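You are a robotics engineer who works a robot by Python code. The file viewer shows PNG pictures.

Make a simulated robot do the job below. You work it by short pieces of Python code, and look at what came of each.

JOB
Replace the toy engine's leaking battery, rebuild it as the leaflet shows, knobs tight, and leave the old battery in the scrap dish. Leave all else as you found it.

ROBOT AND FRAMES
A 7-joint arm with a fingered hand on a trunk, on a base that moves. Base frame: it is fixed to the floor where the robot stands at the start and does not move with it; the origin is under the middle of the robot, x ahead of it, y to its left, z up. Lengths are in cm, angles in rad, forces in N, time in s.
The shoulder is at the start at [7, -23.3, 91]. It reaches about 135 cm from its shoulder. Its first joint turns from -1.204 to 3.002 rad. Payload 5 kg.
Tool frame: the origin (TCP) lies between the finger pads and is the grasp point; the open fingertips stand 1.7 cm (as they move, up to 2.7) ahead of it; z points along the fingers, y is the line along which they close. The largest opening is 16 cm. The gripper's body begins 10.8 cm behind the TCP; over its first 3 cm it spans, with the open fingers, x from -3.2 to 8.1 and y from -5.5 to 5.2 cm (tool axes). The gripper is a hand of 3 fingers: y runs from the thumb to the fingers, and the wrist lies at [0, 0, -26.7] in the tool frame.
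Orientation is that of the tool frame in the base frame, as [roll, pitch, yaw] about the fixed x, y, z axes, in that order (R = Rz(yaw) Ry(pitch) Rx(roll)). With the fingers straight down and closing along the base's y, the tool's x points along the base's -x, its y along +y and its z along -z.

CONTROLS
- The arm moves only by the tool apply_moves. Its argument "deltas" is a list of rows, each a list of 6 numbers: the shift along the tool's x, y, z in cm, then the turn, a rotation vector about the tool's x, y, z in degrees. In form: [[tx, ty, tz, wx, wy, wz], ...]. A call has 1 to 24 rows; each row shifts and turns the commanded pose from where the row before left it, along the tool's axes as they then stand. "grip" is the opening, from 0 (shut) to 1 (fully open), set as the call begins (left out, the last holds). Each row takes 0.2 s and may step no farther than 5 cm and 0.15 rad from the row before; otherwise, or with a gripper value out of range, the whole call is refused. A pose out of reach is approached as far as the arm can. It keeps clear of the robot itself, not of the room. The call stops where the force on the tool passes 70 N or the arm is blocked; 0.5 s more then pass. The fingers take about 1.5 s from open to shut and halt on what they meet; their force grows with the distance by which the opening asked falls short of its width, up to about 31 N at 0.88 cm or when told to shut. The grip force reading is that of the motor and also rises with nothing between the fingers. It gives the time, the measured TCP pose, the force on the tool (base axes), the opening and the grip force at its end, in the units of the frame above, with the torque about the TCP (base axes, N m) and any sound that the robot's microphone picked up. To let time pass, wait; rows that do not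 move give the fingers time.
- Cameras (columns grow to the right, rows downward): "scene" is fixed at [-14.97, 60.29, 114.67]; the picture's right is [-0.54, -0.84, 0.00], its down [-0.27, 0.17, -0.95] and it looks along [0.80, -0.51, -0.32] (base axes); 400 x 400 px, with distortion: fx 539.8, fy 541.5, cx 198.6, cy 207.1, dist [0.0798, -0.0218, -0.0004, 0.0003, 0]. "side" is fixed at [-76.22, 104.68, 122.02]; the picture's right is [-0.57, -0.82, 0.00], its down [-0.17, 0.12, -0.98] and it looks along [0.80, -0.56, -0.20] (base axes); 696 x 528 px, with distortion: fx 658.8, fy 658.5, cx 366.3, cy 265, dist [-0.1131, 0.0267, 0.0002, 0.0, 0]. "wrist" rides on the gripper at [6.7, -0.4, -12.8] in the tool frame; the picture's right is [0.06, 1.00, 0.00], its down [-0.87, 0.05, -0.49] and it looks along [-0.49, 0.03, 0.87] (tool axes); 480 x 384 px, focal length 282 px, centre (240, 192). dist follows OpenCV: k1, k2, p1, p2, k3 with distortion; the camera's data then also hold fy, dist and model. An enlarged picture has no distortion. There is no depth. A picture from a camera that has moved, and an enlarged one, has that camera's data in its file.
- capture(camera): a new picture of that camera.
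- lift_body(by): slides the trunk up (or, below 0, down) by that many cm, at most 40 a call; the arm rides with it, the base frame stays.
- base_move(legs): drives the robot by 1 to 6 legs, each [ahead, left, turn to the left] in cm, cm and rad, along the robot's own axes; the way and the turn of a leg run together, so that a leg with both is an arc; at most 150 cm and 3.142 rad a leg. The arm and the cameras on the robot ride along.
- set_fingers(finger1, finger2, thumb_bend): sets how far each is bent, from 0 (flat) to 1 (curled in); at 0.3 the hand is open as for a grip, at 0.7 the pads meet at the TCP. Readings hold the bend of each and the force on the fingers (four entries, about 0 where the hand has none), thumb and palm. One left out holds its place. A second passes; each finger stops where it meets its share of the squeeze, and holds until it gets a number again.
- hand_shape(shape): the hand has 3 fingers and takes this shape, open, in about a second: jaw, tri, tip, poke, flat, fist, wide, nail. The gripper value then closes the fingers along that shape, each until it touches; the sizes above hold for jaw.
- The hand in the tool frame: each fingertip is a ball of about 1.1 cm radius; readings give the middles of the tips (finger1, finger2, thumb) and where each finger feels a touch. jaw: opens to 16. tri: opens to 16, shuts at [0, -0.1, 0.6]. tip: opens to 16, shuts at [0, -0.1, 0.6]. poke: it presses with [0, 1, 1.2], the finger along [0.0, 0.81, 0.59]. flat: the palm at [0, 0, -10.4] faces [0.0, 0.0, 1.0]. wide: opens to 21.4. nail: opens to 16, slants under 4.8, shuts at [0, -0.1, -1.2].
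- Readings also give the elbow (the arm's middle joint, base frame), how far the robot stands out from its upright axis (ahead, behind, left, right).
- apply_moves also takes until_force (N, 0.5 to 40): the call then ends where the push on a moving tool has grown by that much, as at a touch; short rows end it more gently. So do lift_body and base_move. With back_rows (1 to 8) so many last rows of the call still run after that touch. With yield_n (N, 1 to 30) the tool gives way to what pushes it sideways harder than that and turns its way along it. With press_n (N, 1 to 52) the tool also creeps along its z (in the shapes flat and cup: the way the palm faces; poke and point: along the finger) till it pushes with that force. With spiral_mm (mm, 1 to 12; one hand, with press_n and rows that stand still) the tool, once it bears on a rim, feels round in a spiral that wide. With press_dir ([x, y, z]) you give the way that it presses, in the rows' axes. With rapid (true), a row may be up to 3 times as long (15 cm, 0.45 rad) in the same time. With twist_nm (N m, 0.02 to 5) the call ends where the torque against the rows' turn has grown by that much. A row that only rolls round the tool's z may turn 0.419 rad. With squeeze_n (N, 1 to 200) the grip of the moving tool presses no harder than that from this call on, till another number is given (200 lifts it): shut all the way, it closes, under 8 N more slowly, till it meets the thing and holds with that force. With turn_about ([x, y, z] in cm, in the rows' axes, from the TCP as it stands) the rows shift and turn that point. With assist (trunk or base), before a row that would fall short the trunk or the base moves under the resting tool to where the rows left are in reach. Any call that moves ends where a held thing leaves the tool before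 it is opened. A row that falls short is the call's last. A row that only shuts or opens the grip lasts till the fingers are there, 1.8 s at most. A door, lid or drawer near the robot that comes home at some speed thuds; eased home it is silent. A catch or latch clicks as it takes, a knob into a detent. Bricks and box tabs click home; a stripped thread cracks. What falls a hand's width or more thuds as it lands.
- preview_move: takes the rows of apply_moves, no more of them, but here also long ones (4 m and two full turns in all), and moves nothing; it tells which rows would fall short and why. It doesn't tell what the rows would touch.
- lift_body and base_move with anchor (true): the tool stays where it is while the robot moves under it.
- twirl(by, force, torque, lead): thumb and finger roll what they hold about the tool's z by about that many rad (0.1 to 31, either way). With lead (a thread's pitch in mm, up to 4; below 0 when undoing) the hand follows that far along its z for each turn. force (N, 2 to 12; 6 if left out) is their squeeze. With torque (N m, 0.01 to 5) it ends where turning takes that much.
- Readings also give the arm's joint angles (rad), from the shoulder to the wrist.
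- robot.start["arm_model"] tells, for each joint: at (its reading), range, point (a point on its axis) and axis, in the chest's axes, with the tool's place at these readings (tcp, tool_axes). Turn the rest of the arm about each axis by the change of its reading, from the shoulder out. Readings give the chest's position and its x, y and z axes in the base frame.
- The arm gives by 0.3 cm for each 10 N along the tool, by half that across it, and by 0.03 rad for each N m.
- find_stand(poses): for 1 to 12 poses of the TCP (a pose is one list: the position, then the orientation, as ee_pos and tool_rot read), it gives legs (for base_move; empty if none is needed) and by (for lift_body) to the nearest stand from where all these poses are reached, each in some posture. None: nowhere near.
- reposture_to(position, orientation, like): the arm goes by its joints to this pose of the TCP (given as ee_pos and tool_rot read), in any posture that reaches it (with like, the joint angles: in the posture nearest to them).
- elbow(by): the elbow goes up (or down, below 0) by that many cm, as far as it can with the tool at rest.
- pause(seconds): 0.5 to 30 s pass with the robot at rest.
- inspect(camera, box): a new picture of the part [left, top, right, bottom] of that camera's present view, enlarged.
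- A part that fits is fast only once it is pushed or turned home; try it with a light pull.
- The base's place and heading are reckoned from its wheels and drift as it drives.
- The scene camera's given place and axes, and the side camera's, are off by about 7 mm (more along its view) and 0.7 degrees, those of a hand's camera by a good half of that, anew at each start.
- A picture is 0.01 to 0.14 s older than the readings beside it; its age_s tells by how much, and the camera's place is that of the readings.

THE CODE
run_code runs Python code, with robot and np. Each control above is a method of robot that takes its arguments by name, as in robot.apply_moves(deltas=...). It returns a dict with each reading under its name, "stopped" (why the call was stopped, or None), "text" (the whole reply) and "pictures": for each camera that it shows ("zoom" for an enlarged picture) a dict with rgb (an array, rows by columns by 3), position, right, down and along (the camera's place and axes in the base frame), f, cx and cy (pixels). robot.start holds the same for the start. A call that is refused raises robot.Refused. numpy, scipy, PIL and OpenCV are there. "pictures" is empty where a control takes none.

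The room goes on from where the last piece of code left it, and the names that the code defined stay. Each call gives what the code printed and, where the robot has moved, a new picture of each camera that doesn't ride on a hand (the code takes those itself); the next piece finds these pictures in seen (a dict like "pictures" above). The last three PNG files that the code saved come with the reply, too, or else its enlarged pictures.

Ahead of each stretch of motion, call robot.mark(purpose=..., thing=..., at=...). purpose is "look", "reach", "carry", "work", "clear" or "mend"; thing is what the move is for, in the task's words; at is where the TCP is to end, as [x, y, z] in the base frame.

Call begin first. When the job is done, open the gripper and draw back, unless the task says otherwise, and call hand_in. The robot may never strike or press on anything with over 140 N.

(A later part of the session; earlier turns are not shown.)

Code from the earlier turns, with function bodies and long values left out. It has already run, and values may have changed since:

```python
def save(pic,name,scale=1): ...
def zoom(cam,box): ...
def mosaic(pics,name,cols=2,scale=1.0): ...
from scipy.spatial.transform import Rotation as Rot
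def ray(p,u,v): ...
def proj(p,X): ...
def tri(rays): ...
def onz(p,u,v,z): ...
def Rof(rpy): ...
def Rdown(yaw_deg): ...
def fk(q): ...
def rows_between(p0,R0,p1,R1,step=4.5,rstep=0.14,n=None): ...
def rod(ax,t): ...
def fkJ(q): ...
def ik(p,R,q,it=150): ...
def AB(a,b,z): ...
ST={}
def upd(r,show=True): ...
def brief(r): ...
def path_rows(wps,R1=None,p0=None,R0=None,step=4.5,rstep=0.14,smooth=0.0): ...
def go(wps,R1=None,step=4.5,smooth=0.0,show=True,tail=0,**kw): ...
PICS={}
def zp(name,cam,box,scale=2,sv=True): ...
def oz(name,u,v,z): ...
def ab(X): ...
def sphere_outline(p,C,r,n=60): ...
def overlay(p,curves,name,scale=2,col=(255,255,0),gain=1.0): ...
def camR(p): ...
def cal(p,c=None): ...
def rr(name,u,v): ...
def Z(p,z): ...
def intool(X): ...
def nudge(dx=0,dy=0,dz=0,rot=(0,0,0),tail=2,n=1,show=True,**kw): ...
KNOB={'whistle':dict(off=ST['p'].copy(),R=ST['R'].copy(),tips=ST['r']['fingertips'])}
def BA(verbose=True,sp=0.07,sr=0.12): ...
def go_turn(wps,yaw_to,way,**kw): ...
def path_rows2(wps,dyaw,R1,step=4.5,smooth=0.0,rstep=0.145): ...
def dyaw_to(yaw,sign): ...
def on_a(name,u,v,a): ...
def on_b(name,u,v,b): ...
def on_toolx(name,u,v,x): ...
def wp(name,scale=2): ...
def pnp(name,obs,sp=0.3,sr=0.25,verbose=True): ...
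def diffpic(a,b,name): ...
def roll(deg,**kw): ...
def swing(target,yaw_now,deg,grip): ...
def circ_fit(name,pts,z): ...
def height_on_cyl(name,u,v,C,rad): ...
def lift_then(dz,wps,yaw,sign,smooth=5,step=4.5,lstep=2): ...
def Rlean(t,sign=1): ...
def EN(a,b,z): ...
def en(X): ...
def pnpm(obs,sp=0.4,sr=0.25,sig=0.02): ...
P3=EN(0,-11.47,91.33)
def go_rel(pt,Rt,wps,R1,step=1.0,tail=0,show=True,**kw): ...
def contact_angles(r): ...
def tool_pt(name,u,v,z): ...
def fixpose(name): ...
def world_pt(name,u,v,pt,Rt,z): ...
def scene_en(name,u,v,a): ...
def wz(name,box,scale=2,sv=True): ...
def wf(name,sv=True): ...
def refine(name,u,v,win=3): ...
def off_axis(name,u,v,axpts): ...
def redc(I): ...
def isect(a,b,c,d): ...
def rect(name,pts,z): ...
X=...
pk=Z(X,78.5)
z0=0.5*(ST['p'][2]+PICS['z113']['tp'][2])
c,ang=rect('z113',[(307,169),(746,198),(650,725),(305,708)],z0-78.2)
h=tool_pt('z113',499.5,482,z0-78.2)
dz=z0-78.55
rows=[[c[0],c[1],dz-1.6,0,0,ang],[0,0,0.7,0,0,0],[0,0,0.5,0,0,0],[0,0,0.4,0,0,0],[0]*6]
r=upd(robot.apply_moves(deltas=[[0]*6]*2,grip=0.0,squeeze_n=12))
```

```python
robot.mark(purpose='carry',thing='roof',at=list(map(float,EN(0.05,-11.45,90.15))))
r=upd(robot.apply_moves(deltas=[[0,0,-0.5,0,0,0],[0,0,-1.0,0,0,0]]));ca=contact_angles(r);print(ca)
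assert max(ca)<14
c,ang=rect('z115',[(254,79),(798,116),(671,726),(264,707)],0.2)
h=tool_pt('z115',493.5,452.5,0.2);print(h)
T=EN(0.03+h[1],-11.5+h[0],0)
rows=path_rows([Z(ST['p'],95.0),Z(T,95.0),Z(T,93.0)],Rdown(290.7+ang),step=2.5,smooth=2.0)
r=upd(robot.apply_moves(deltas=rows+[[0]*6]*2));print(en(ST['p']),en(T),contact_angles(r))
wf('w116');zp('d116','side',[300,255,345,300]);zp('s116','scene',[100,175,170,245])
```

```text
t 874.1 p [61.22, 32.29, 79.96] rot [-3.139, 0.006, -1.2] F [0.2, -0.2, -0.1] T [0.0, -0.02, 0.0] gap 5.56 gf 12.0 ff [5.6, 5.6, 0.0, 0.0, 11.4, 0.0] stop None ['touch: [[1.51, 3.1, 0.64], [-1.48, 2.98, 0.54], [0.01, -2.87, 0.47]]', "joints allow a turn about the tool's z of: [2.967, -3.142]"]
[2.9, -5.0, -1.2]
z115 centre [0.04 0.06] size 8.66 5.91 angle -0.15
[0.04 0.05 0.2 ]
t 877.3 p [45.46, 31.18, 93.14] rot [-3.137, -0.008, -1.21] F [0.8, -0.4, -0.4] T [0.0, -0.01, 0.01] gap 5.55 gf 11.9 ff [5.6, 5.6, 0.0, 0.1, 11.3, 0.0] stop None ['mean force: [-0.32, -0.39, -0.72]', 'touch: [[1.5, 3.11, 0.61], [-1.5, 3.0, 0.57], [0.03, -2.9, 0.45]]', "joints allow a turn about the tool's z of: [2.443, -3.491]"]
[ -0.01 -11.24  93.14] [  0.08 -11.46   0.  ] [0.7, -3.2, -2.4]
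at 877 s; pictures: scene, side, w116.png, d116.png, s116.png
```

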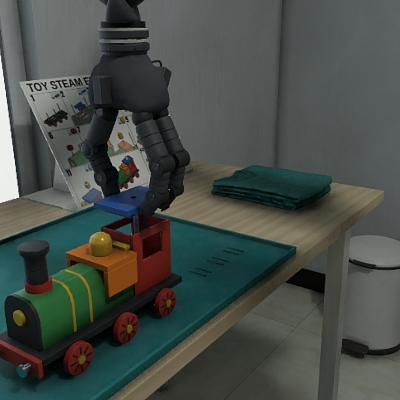

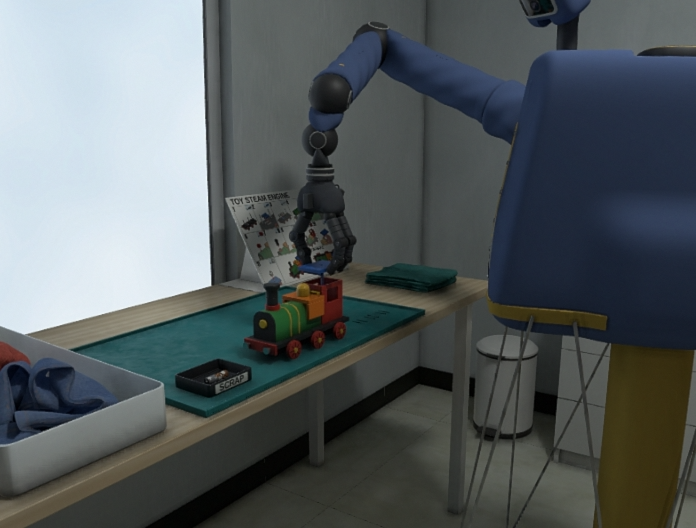

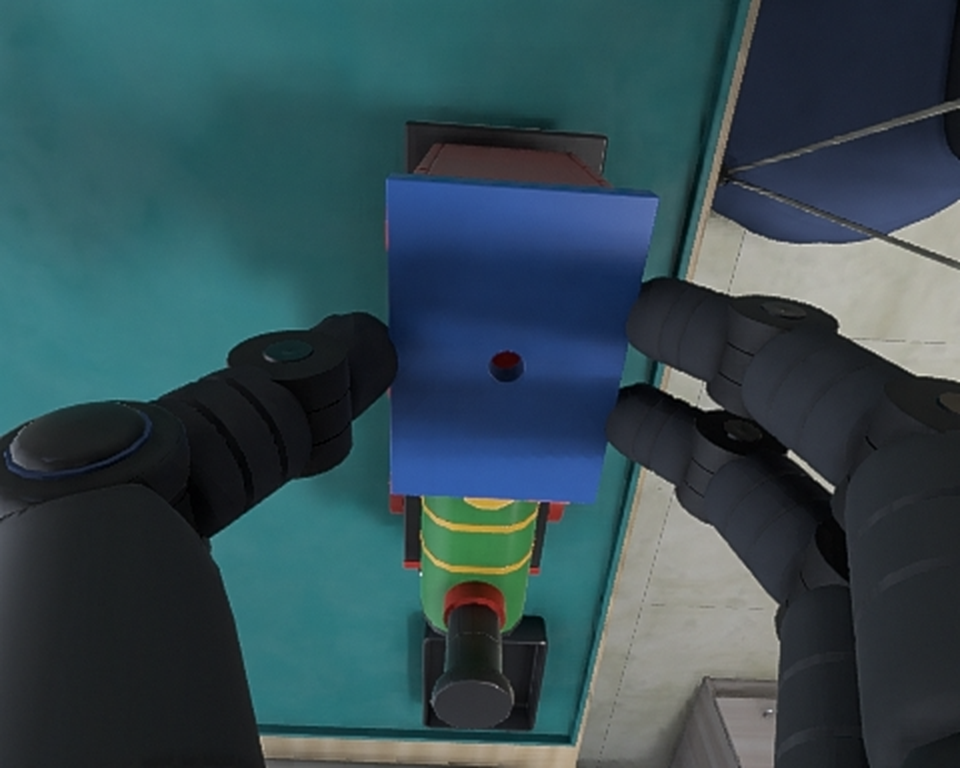

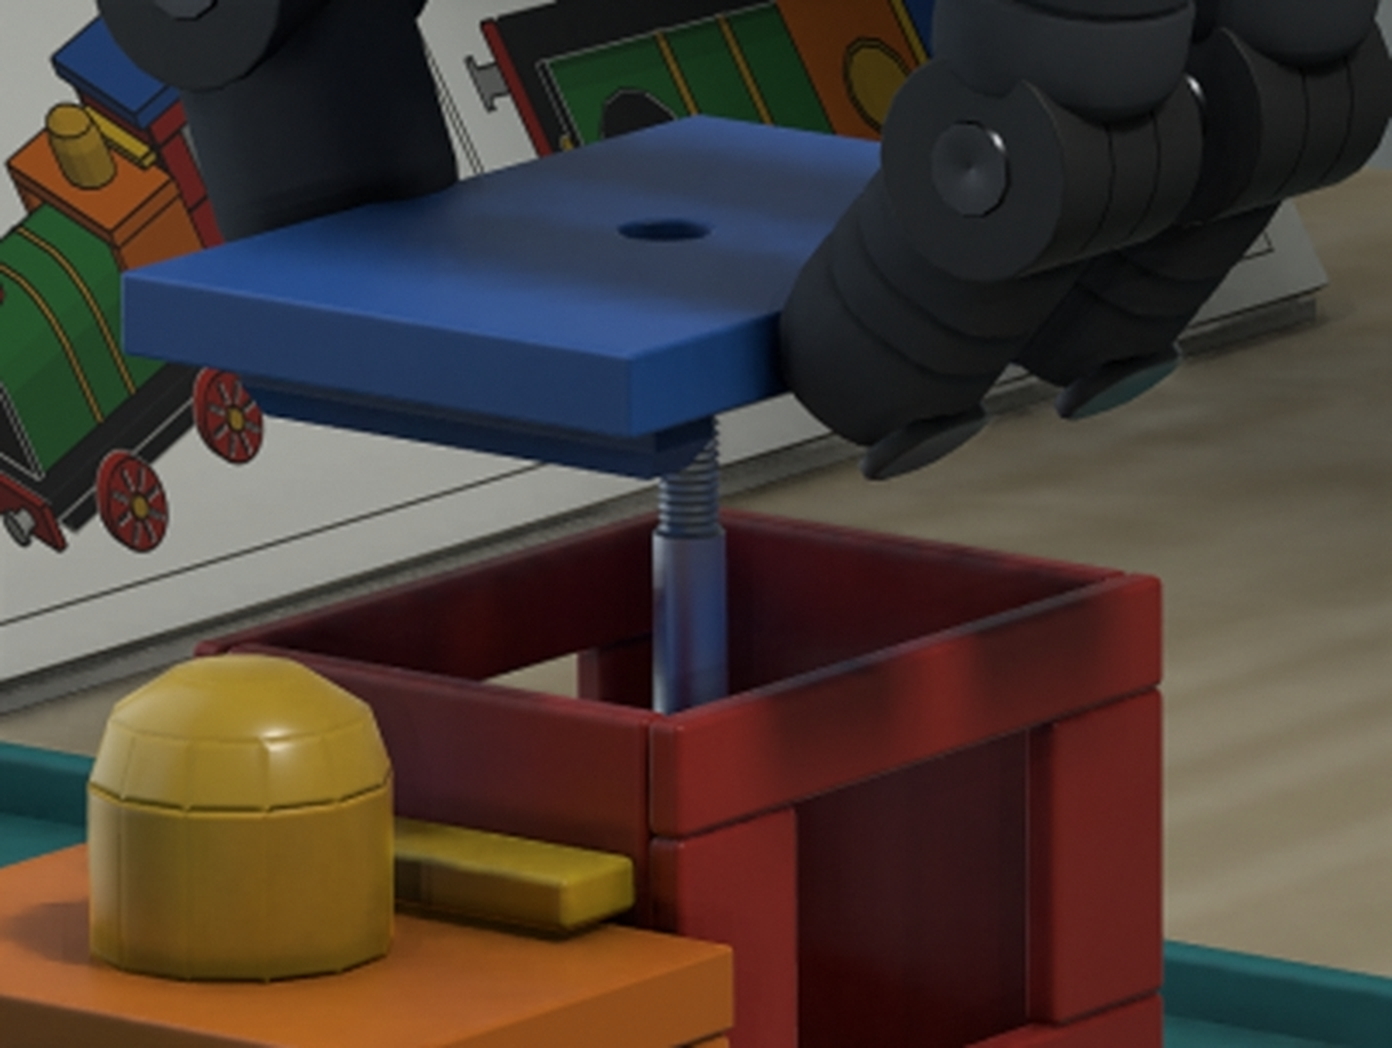

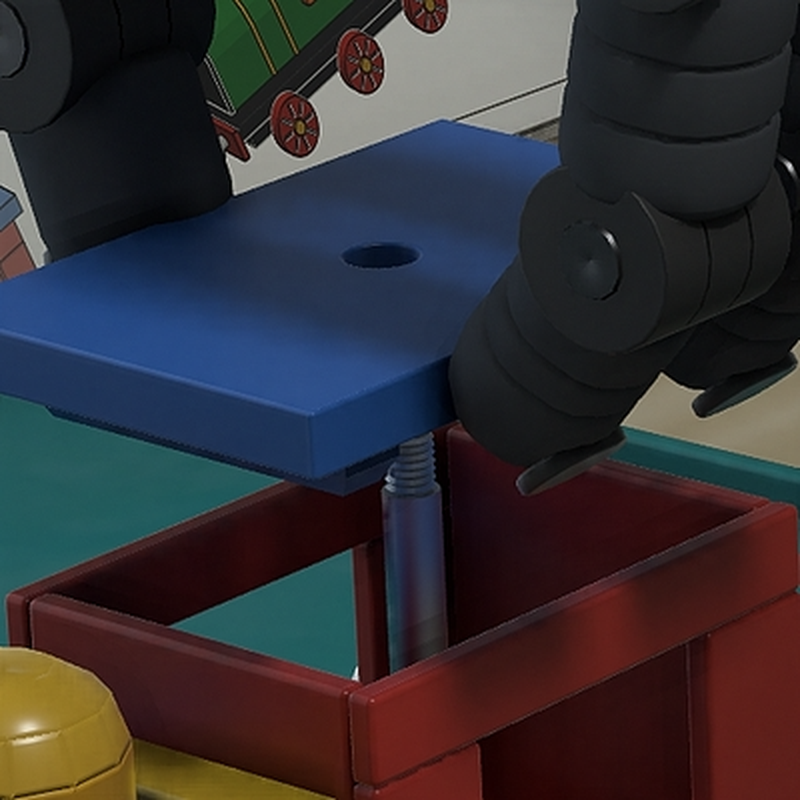

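```python
wz('z116',[180,50,330,170])
z0=0.5*(ST['p'][2]+PICS['w116']['tp'][2]);print(z0,en(PICS['w116']['tp']),en(PICS['z116']['tp']))
print('chimney top',tool_pt('w116',473,704,z0-91.75),'before',tool_pt('w110',475.5,732,92.07-91.75))
print('hole',tool_pt('w116',506.5,366,0.2))
```

```text
93.07847603360923 [  0.13 -11.21  93.02] [  0.13 -11.21  93.02]
chimney top [-16.11   0.11   1.33] before [-16.3    0.24   0.32]
hole [0.05 0.04 0.2 ]
at 877 s; pictures: z116.png
```

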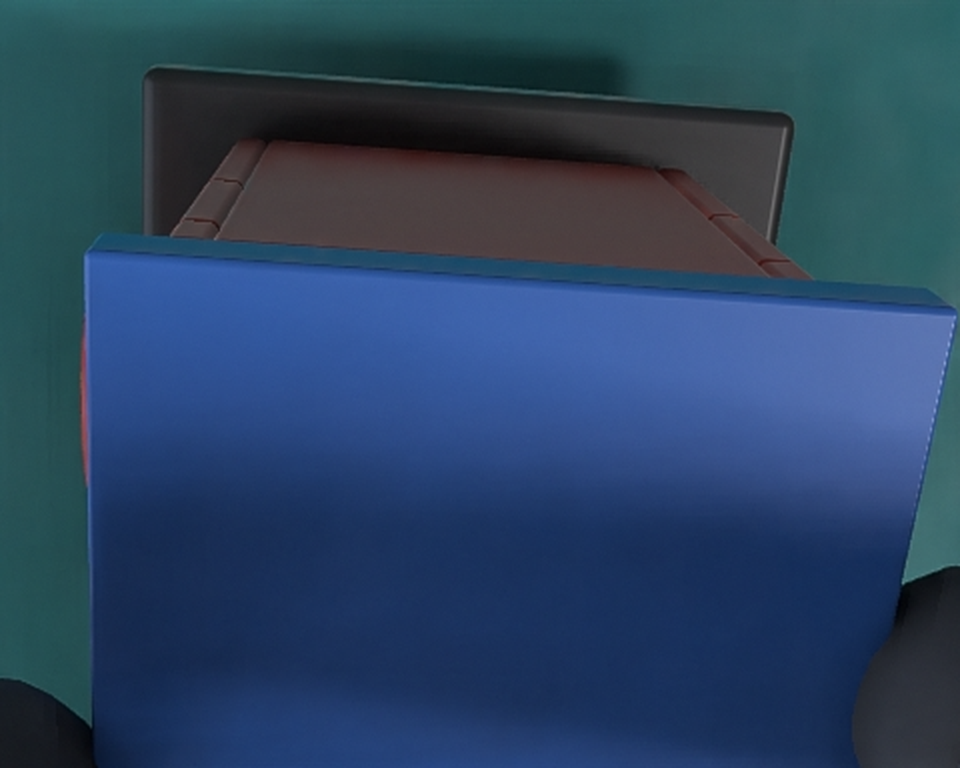

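```python
D=np.array([tool_pt('z116',143,67,z0-80.75),tool_pt('z116',796,114,z0-80.75)]);print(D,D.mean(0))
D0=np.array([tool_pt('z110',139,66,92.07-80.75),tool_pt('z110',823,114,92.07-80.75)]).mean(0);pp0=tool_pt('z110b',538,355,92.07-91.33)
v=PICS['z110']['tR']@(pp0-D0);pp=D.mean(0)+PICS['z116']['tR'].T@v;print('post in tool',pp)
```

```text
[[ 4.61 -3.96 12.33]
 [ 4.6   4.3  12.33]] [ 4.61  0.17 12.33]
post in tool [0.2  0.14 1.74]
at 877 s; pictures: none, as the robot has not moved
```

```python
rows=[[0.12,0.08,0.25,0,0,0]]+[[0,0,0.25,0,0,0]]*12
r=upd(robot.apply_moves(deltas=rows,until_force=3.0));print(en(ST['p']),contact_angles(r))
wz('z117',[130,70,370,262]);zp('d117','side',[300,255,345,300])
```

```text
t 880.5 p [45.53, 30.89, 90.25] rot [-3.14, -0.004, -1.211] F [-0.1, 0.1, 0.7] T [-0.02, 0.03, 0.02] gap 5.59 gf 12.0 ff [5.8, 6.1, 0.0, 0.1, 12.2, 0.0] stop stopped in row 13: the force on the tool changed by as much as was asked; the commanded pose now lies on the row's line, as far along as the tool got ['touch: [[1.53, 2.99, 0.49], [-1.5, 3.03, 0.56], [0.03, -3.08, 0.55]]', "joints allow a turn about the tool's z of: [2.443, -3.491]", "stopped in row 13: the force on the tool changed by as much as was asked; the commanded pose now lies on the row's line, as far along as the tool got"]
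[ -0.06 -11.54  90.25] [-7.0, -4.0, 4.5]
at 880 s; pictures: scene, side, z117.png, d117.png
```

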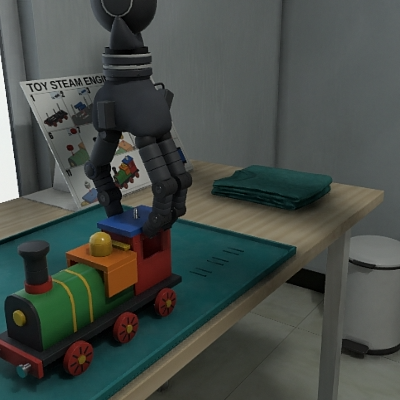

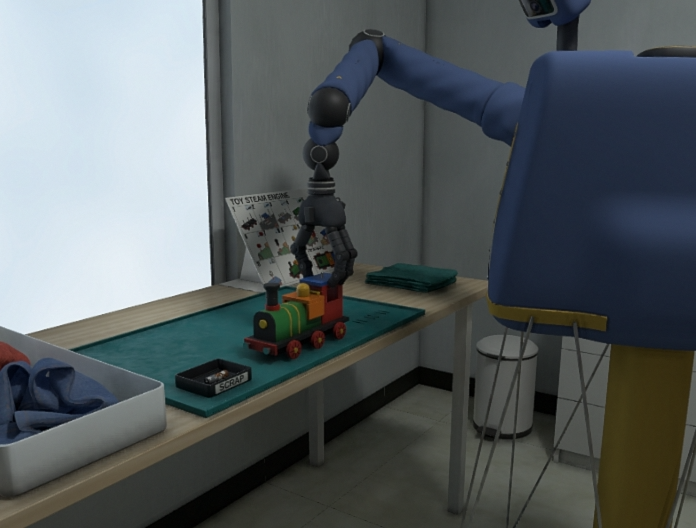

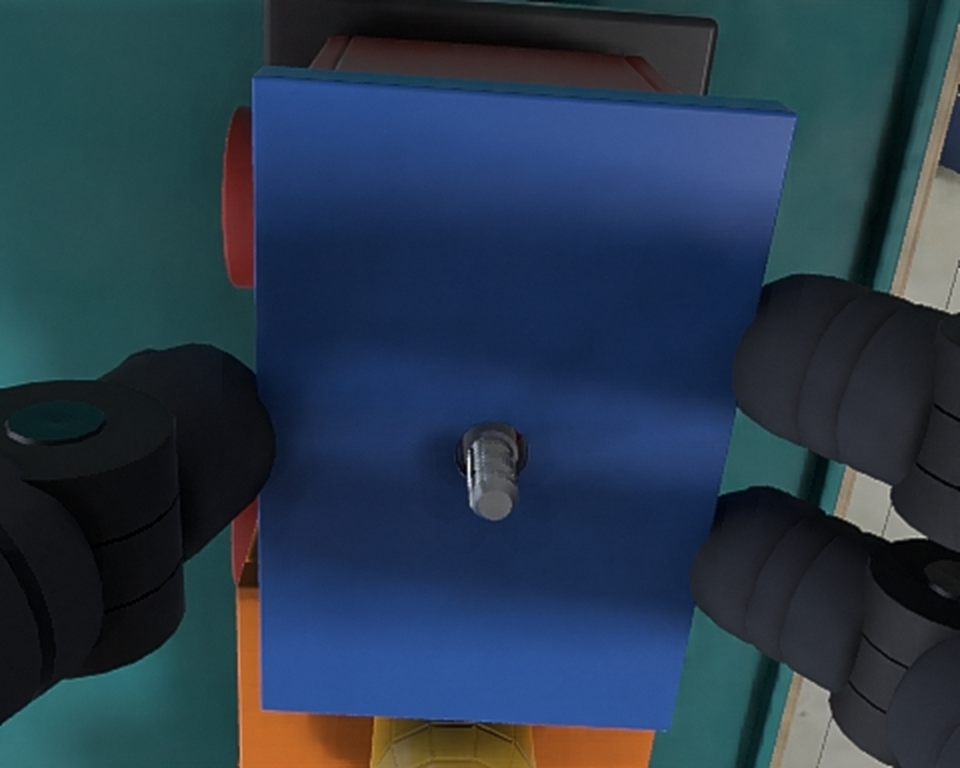

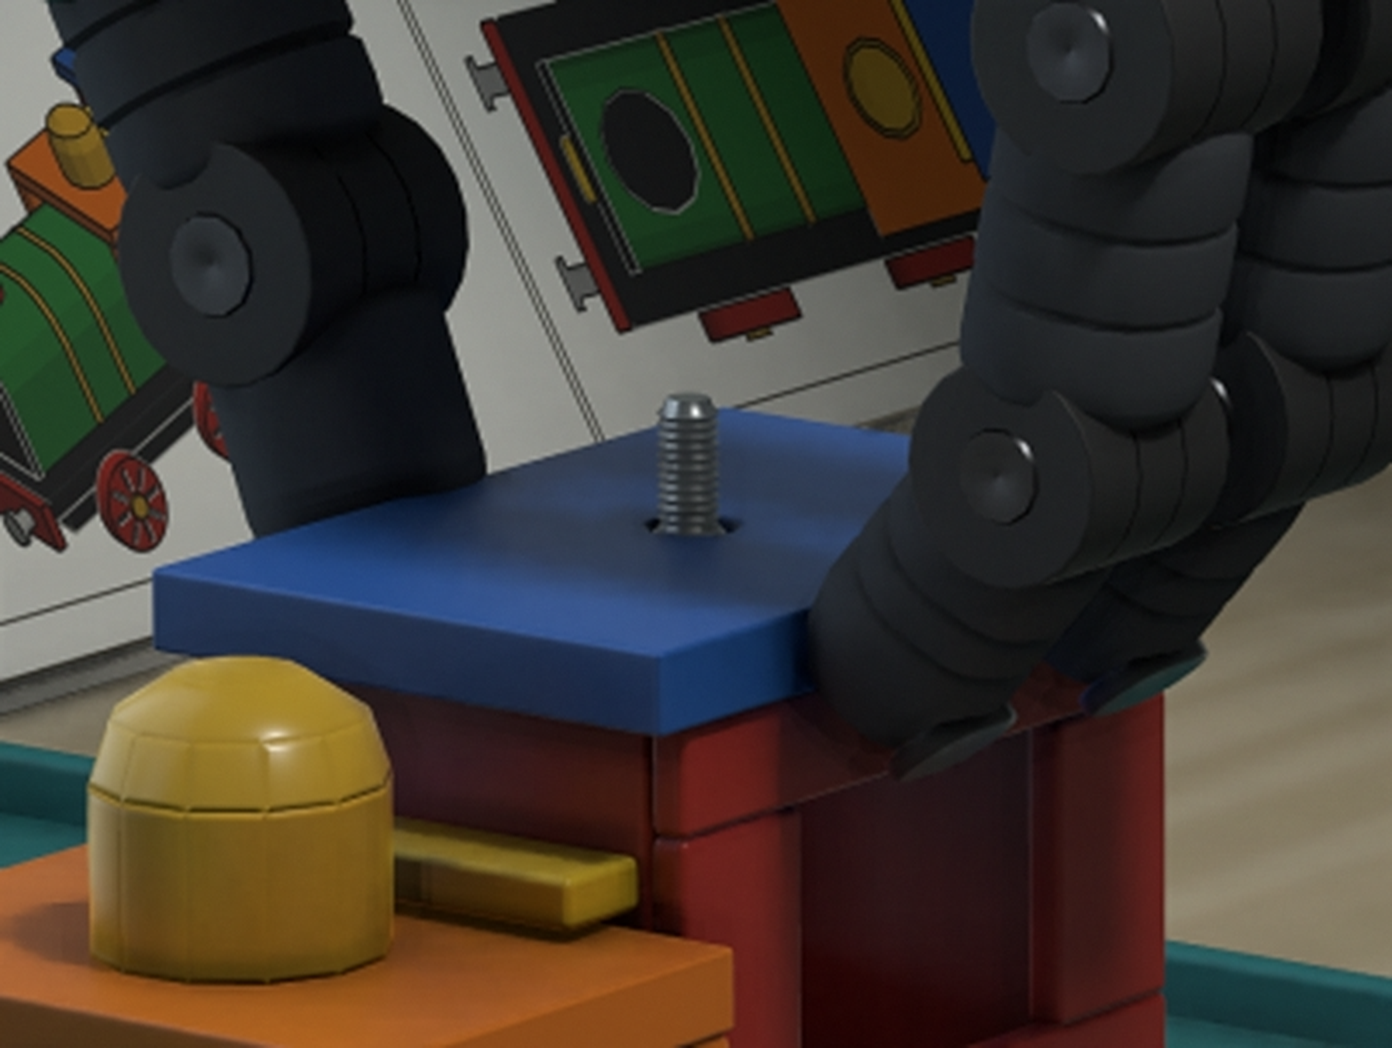

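```python
robot.mark(purpose='clear',thing='roof',at=list(map(float,Z(ST['p'],94))))
r=upd(robot.apply_moves(deltas=[[0]*6,[0,0,-0.6,0,0,0],[0,0,-1.6,0,0,0],[0,0,-1.8,0,0,0]],grip=0.46),False)
W=Z(KNOB['whistle']['top'],78.55)
robot.mark(purpose='reach',thing='whistle knob',at=list(map(float,W)))
rows=path_rows([Z(ST['p'],95.5),Z(W,94),Z(W,82.6)],Rdown(337),smooth=3,step=3.5)+[[0]*6]*2
r=upd(robot.apply_moves(deltas=rows,grip=0.26));print(ab(ST['p']),r['text'].split('joint angles')[1][:90])
wz('z118',[160,80,340,224]);zp('s118','scene',[100,170,170,240]);save(PICS['s8'],'a.png',2)
```

```text
t 885.2 p [64.43, 22.36, 82.66] rot [3.139, 0.004, -0.399] F [0.2, -0.6, 0.4] T [-0.02, -0.02, 0.03] gap 4.1 gf 0.0 ff [0.1, 0.1, 0.1, 0.1, 0.1, 0.0] stop None ['mean force: [0.34, 0.49, -0.63]', "joints allow a turn about the tool's z of: [3.665, -2.269]"]
[68.14 -2.93 82.66] : [1.981, 0.675, -2.183, 2.1, -1.119, 0.105, -0.749]
elbow: [73.55, -15.11, 137.34]
joints
at 885 s; pictures: scene, side, z118.png, s118.png, a.png
```

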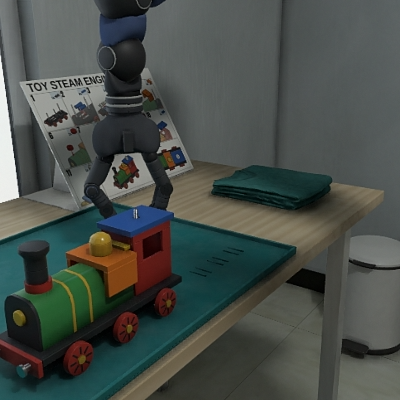

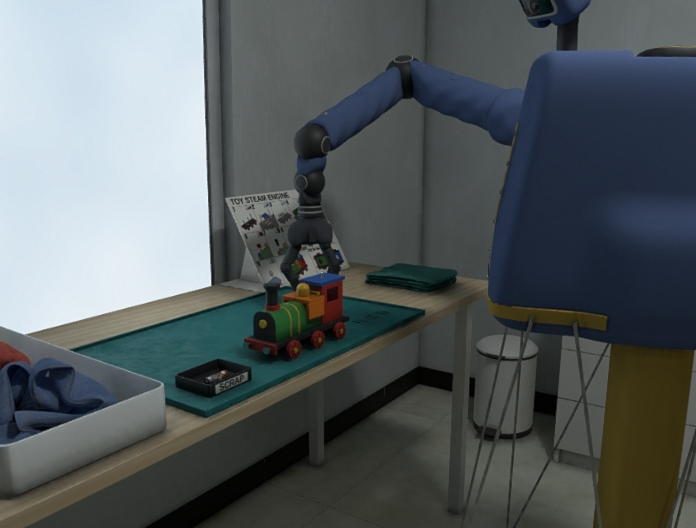

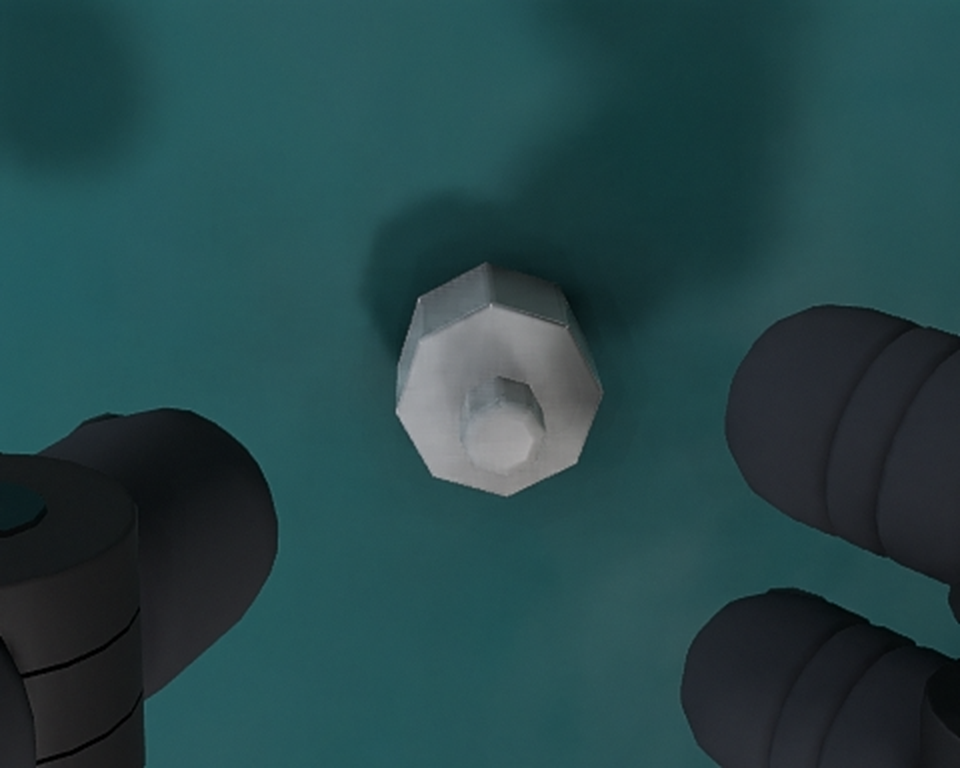

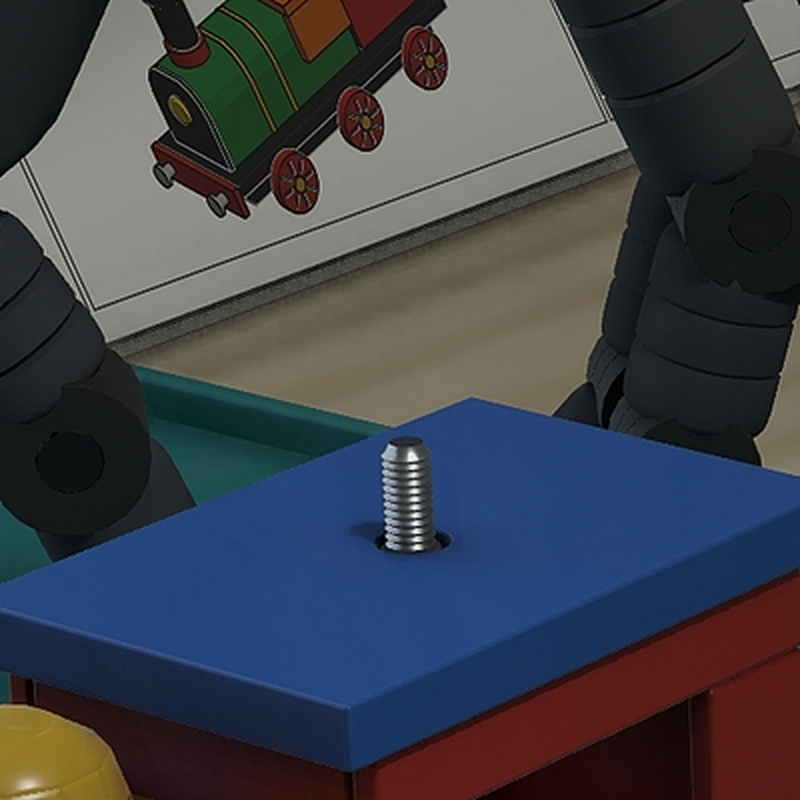

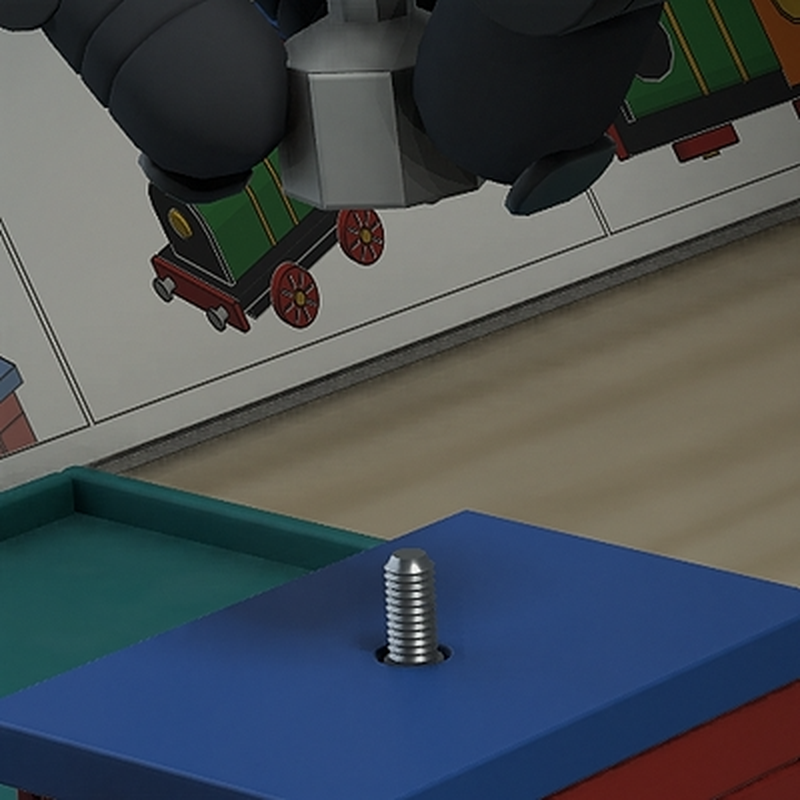

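```python
z0=0.5*(ST['p'][2]+PICS['z118']['tp'][2]);print(z0)
V=np.array([tool_pt('z118',u,v,z0-78.3)[:2] for u,v in[(492,305),(567,326),(603,392),(578,463),(506,497),(433,476),(396,410),(421,338)]])
c=V.mean(0);A=np.degrees(np.arctan2(*(V-c).T[::-1]));print(c,np.round(A,1),np.linalg.norm(V-c,axis=1).mean(),'base vertex',tool_pt('z118',488,263,z0-76.66))
a=np.mean((A+22.5)%45-22.5);rot=(a+22.5+22.5)%45-22.5;print(a,rot)
if rot>5: rot-=45
dz=82.62-78.55
Rr=Rot.from_euler('z',rot/3,degrees=True)
rows=[[c[0],c[1],0.9,0,0,rot/3],[0,0,0.9,0,0,rot/3],[0,0,0.8,0,0,rot/3],[0,0,0.6,0,0,0],[0,0,0.5,0,0,0],[0,0,dz-3.7,0,0,0],[0]*6]
if abs(rot)/3>8.5: 
    rows=[[c[0],c[1],0.7,0,0,rot/5]]+[[0,0,0.6,0,0,rot/5]]*4+[[0,0,0.6,0,0,0],[0,0,dz-3.7,0,0,0],[0]*6]
r=upd(robot.apply_moves(deltas=rows,grip=0.22,until_force=2.0));print(ab(ST['p']))
wz('z119',[160,100,340,244])
```

```text
82.63870150827677
[-0.09  0.25] [  -9.1   35.1   80.1  125.2  171.3 -144.2  -98.2  -53.1] 1.2387845521975769 base vertex [1.12 0.07 5.98]
-9.11915338401619 13.380846615983813
t 887.3 p [64.45, 22.25, 78.43] rot [3.135, 0.003, 0.155] F [-0.9, -0.4, -0.2] T [0.0, -0.02, 0.01] gap 3.68 gf 0.1 ff [0.0, 0.1, 0.0, 0.0, 0.0, 0.1] stop None ["joints allow a turn about the tool's z of: [4.363, -1.745]"]
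[68.11 -3.04 78.43]
at 887 s; pictures: scene, side, z119.png
```

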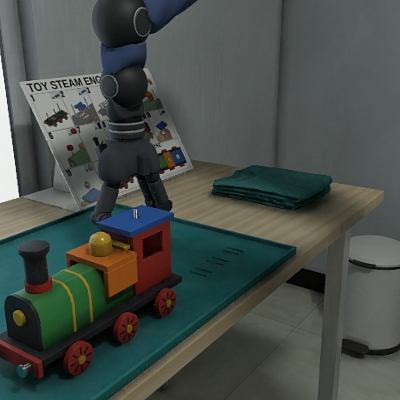

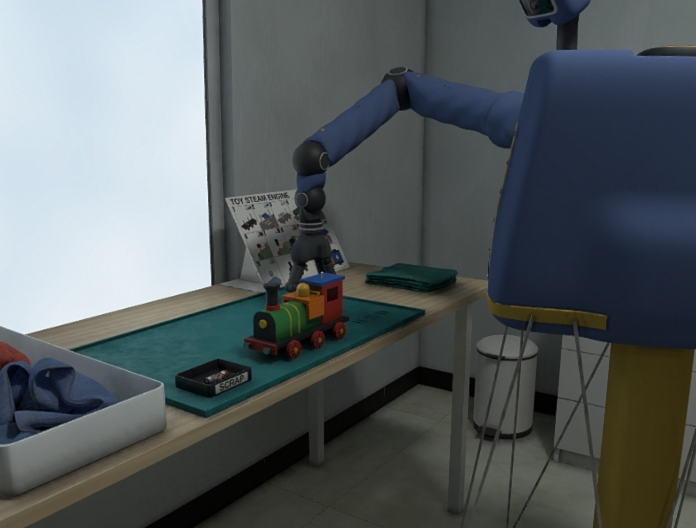

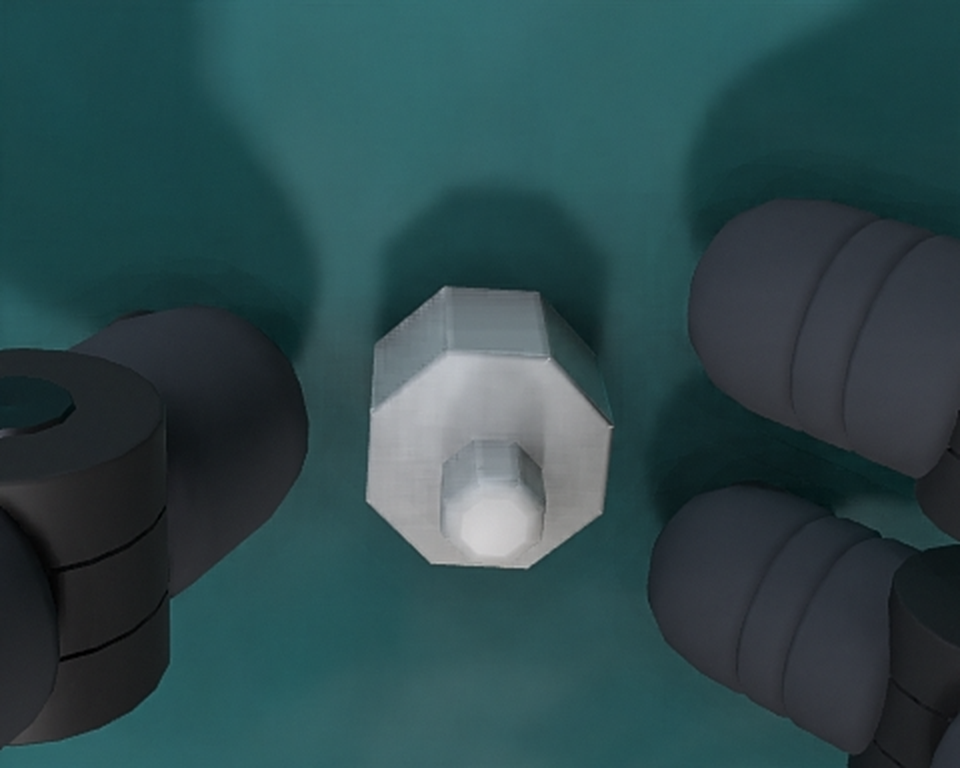

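```python
V=np.array([tool_pt('z119',u,v,0.2)[:2] for u,v in[(446,351),(550,357),(613,426),(603,514),(528,569),(432,564),(366,501),(371,412)]]);c=V.mean(0);print(c)
r=upd(robot.apply_moves(deltas=[[c[0]*0.6,c[1]*0.6,-0.04,0,0,0]]+[[0]*6]*5,grip=0.0,squeeze_n=9));print(r['fingertips'],contact_angles(r))
robot.mark(purpose='carry',thing='whistle knob',at=list(map(float,Z(P3,92.5))))
r=upd(robot.apply_moves(deltas=[[0,0,-0.5,0,0,0],[0,0,-1.0,0,0,0]]));print(r['fingertips'],contact_angles(r))
wz('z120',[160,100,340,244])
```

```text
[-0.2  -0.02]
t 889.0 p [64.24, 22.23, 78.53] rot [3.135, 0.003, 0.155] F [-0.3, 0.8, 0.9] T [-0.02, 0.03, -0.01] gap 1.59 gf 6.8 ff [2.1, 1.7, 0.0, 0.1, 3.9, 0.0] stop None ['mean force: [0.02, -0.04, 0.18]', 'touch: [[1.1, 1.19, 0.34], [-0.82, 1.23, 0.33], [0.11, -0.9, 0.3]]', "joints allow a turn about the tool's z of: [4.363, -1.745]"]
[[1.52, 1.82, 0.63], [-1.61, 1.73, 0.55], [0.06, -1.94, 0.36]] [-24.7, -23.7, -3.3]
t 889.9 p [64.21, 22.16, 80.02] rot [3.135, 0.003, 0.155] F [-0.3, 0.7, -0.8] T [0.03, -0.02, 0.0] gap 1.58 gf 8.3 ff [2.7, 2.5, 0.0, 0.0, 5.4, 0.0] stop None ['touch: [[0.99, 1.08, 0.37], [-0.98, 1.12, 0.41], [0.12, -0.85, 0.33]]', "joints allow a turn about the tool's z of: [4.363, -1.745]"]
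[[1.56, 1.69, 0.55], [-1.52, 1.61, 0.57], [0.06, -1.94, 0.36]] [-16.4, -18.1, -1.6]
at 890 s; pictures: scene, side, z120.png
```

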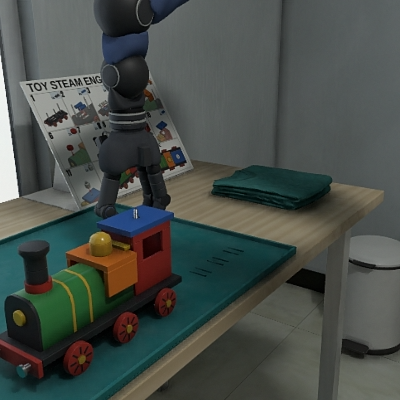

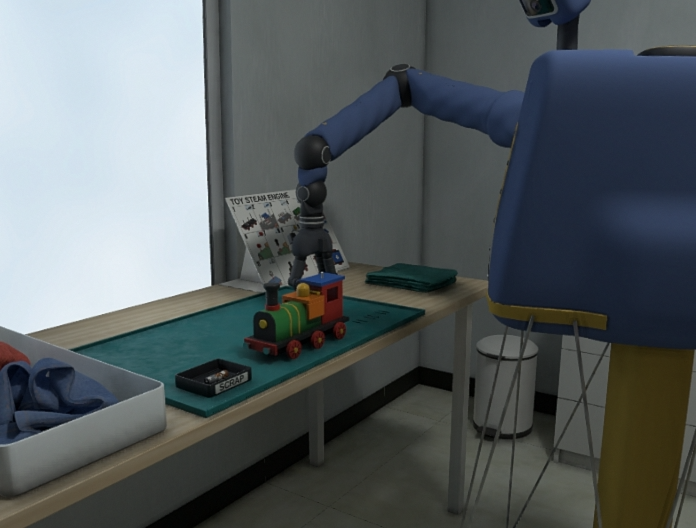

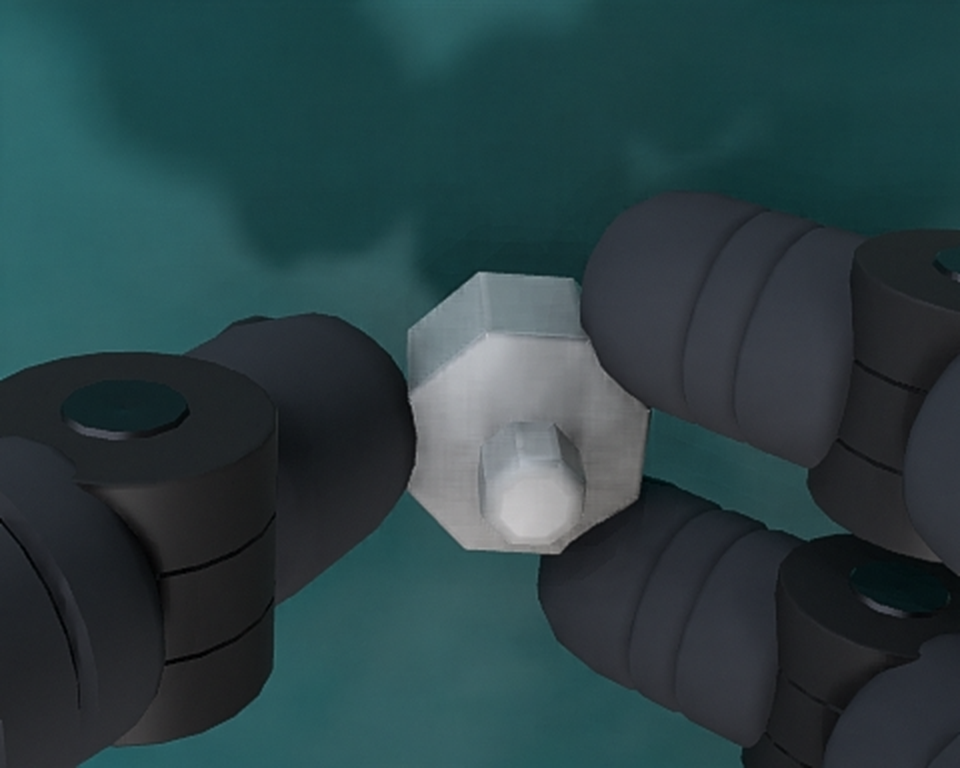

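```python
V=np.array([tool_pt('z120',u,v,0.25)[:2] for u,v in[(485,333),(589,339),(651,409),(640,498),(565,554),(467,549),(406,485),(410,395)]]);hw=V.mean(0);print(hw,'base edge',tool_pt('z120',481,272,1.87),tool_pt('z120',576,278,1.87))
Rt=Rdown(8.9);P3n=EN(0.0,-11.5,91.33);T=P3n-Rt@np.r_[hw,0]
rows=path_rows([Z(ST['p'],95.6),Z(T,95.6),Z(T,93.9)],Rt,step=2.5,smooth=2.0)
r=upd(robot.apply_moves(deltas=rows+[[0]*6]*2));print(en(ST['p']),en(T),r['fingertips'],contact_angles(r))
wf('w121');zp('d121','side',[300,255,345,300]);zp('s121','scene',[100,170,170,240])
```

```text
[-0.02  0.33] base edge [ 1.12 -0.15  1.87] [1.12 0.82 1.87]
t 893.5 p [45.56, 31.38, 94.0] rot [-3.132, -0.001, 0.152] F [-0.2, -0.4, -0.3] T [0.01, 0.06, 0.05] gap 1.47 gf 9.1 ff [4.0, 3.6, 0.1, 0.0, 7.4, 0.1] stop None ['mean force: [-0.13, 0.23, -0.39]', 'touch: [[1.05, 1.24, 0.43], [-0.87, 1.06, 0.45], [0.1, -0.89, 0.13]]', "joints allow a turn about the tool's z of: [3.84, -2.094]"]
[  0.15 -11.09  94.  ] [  0.09 -11.18  91.33] [[1.56, 1.69, 0.55], [-1.52, 1.61, 0.57], [0.01, -1.75, 0.44]] [-14.9, -12.3, -19.8]
at 893 s; pictures: scene, side, w121.png, d121.png, s121.png
```

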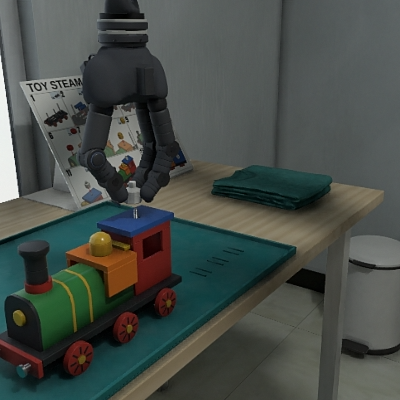

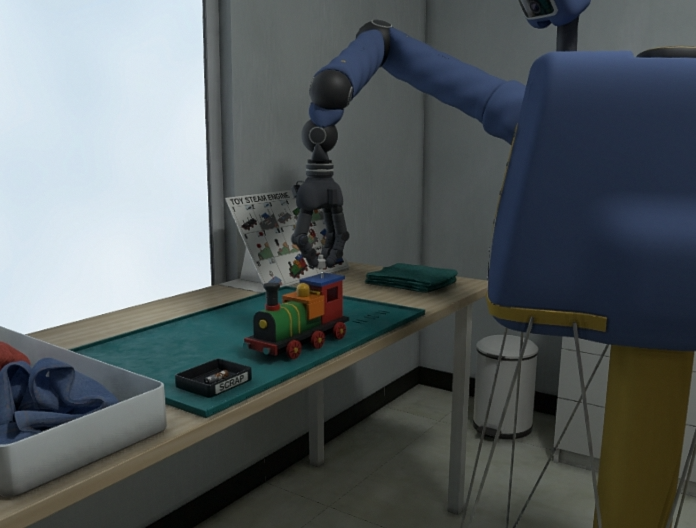

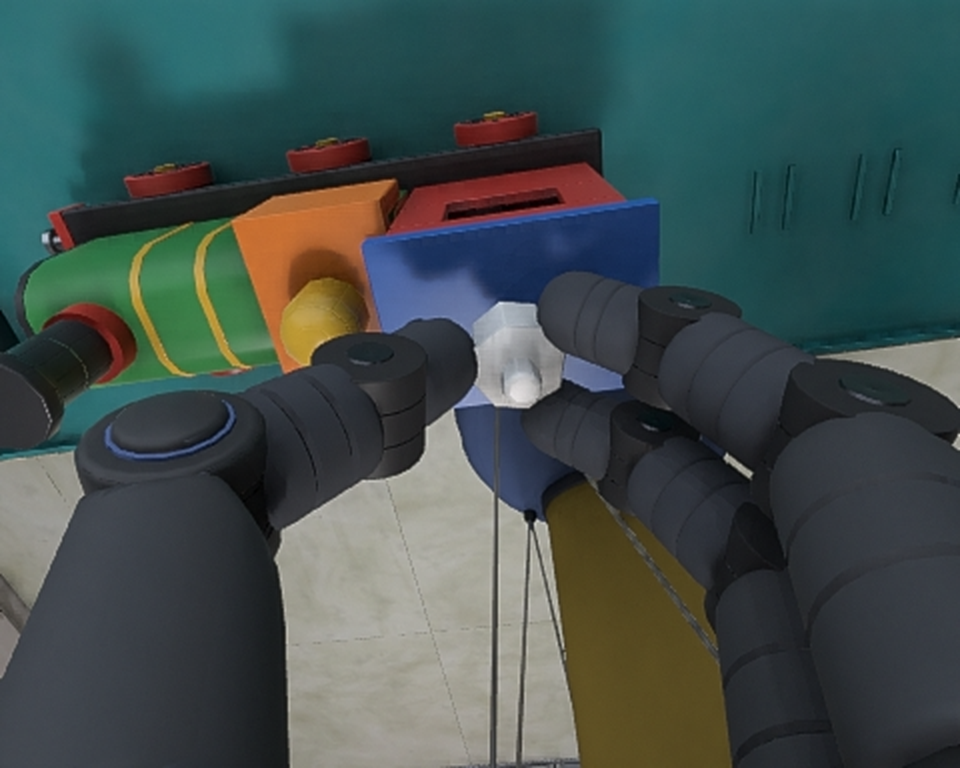

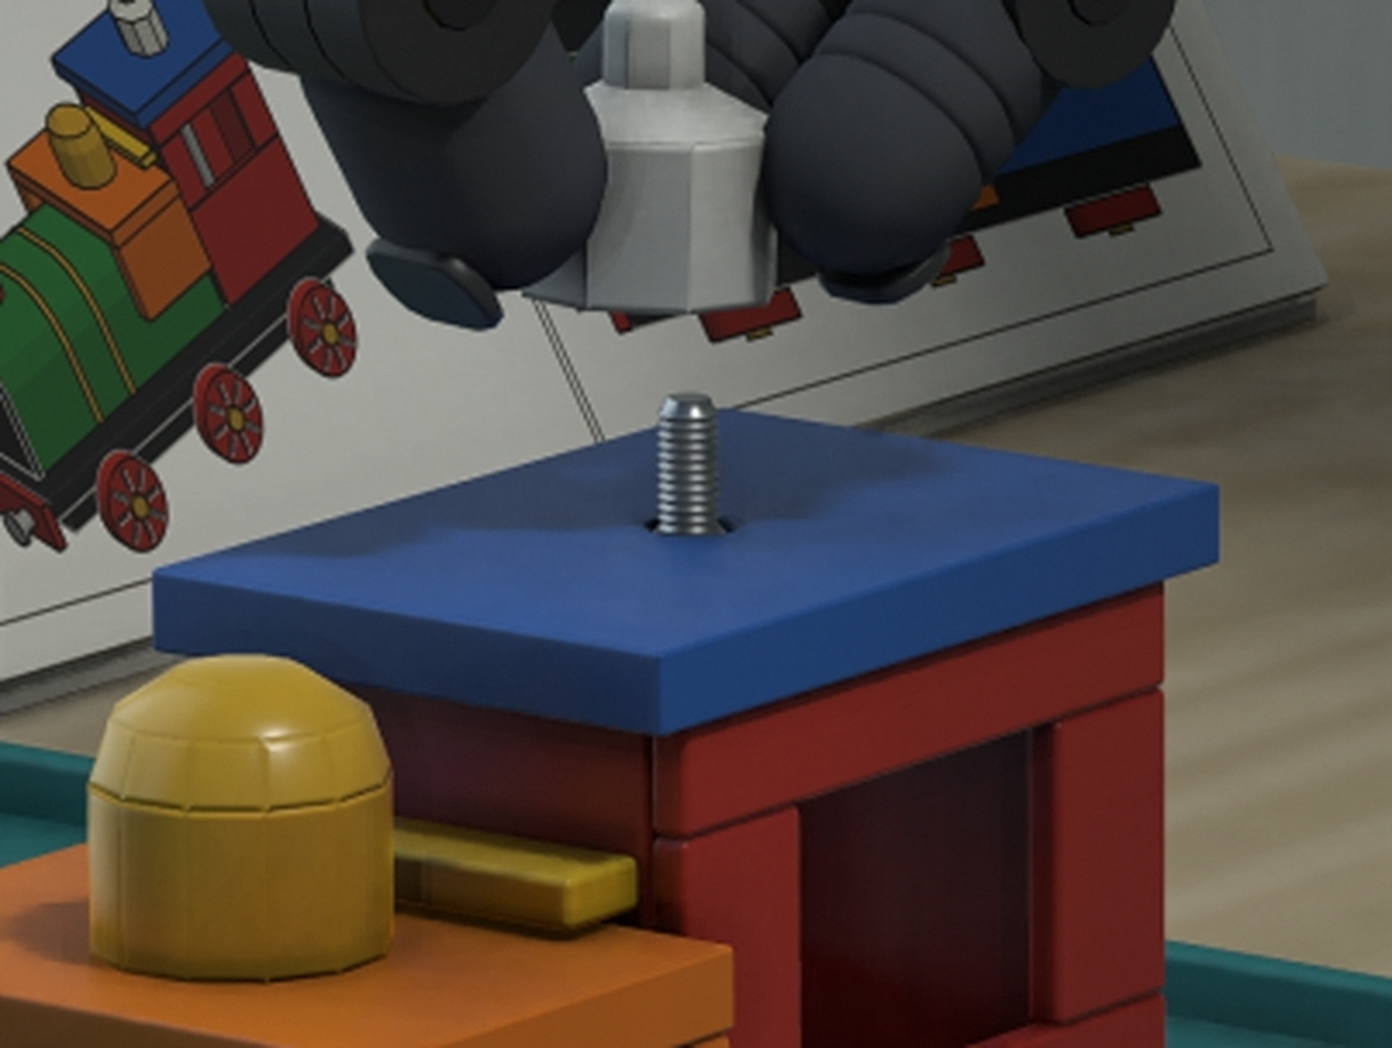

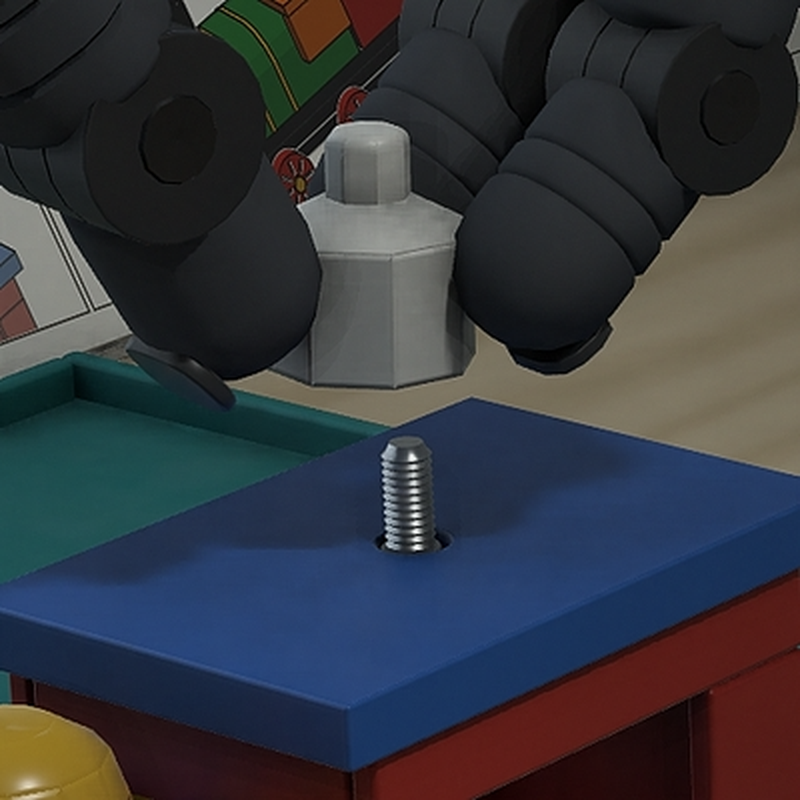

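```python
wz('z121',[170,85,340,221])
z0=0.5*(ST['p'][2]+PICS['w121']['tp'][2]);print(z0,en(PICS['z121']['tp']))
```

```text
94.0117517855183 [  0.2  -11.02  94.02]
at 893 s; pictures: z121.png
```

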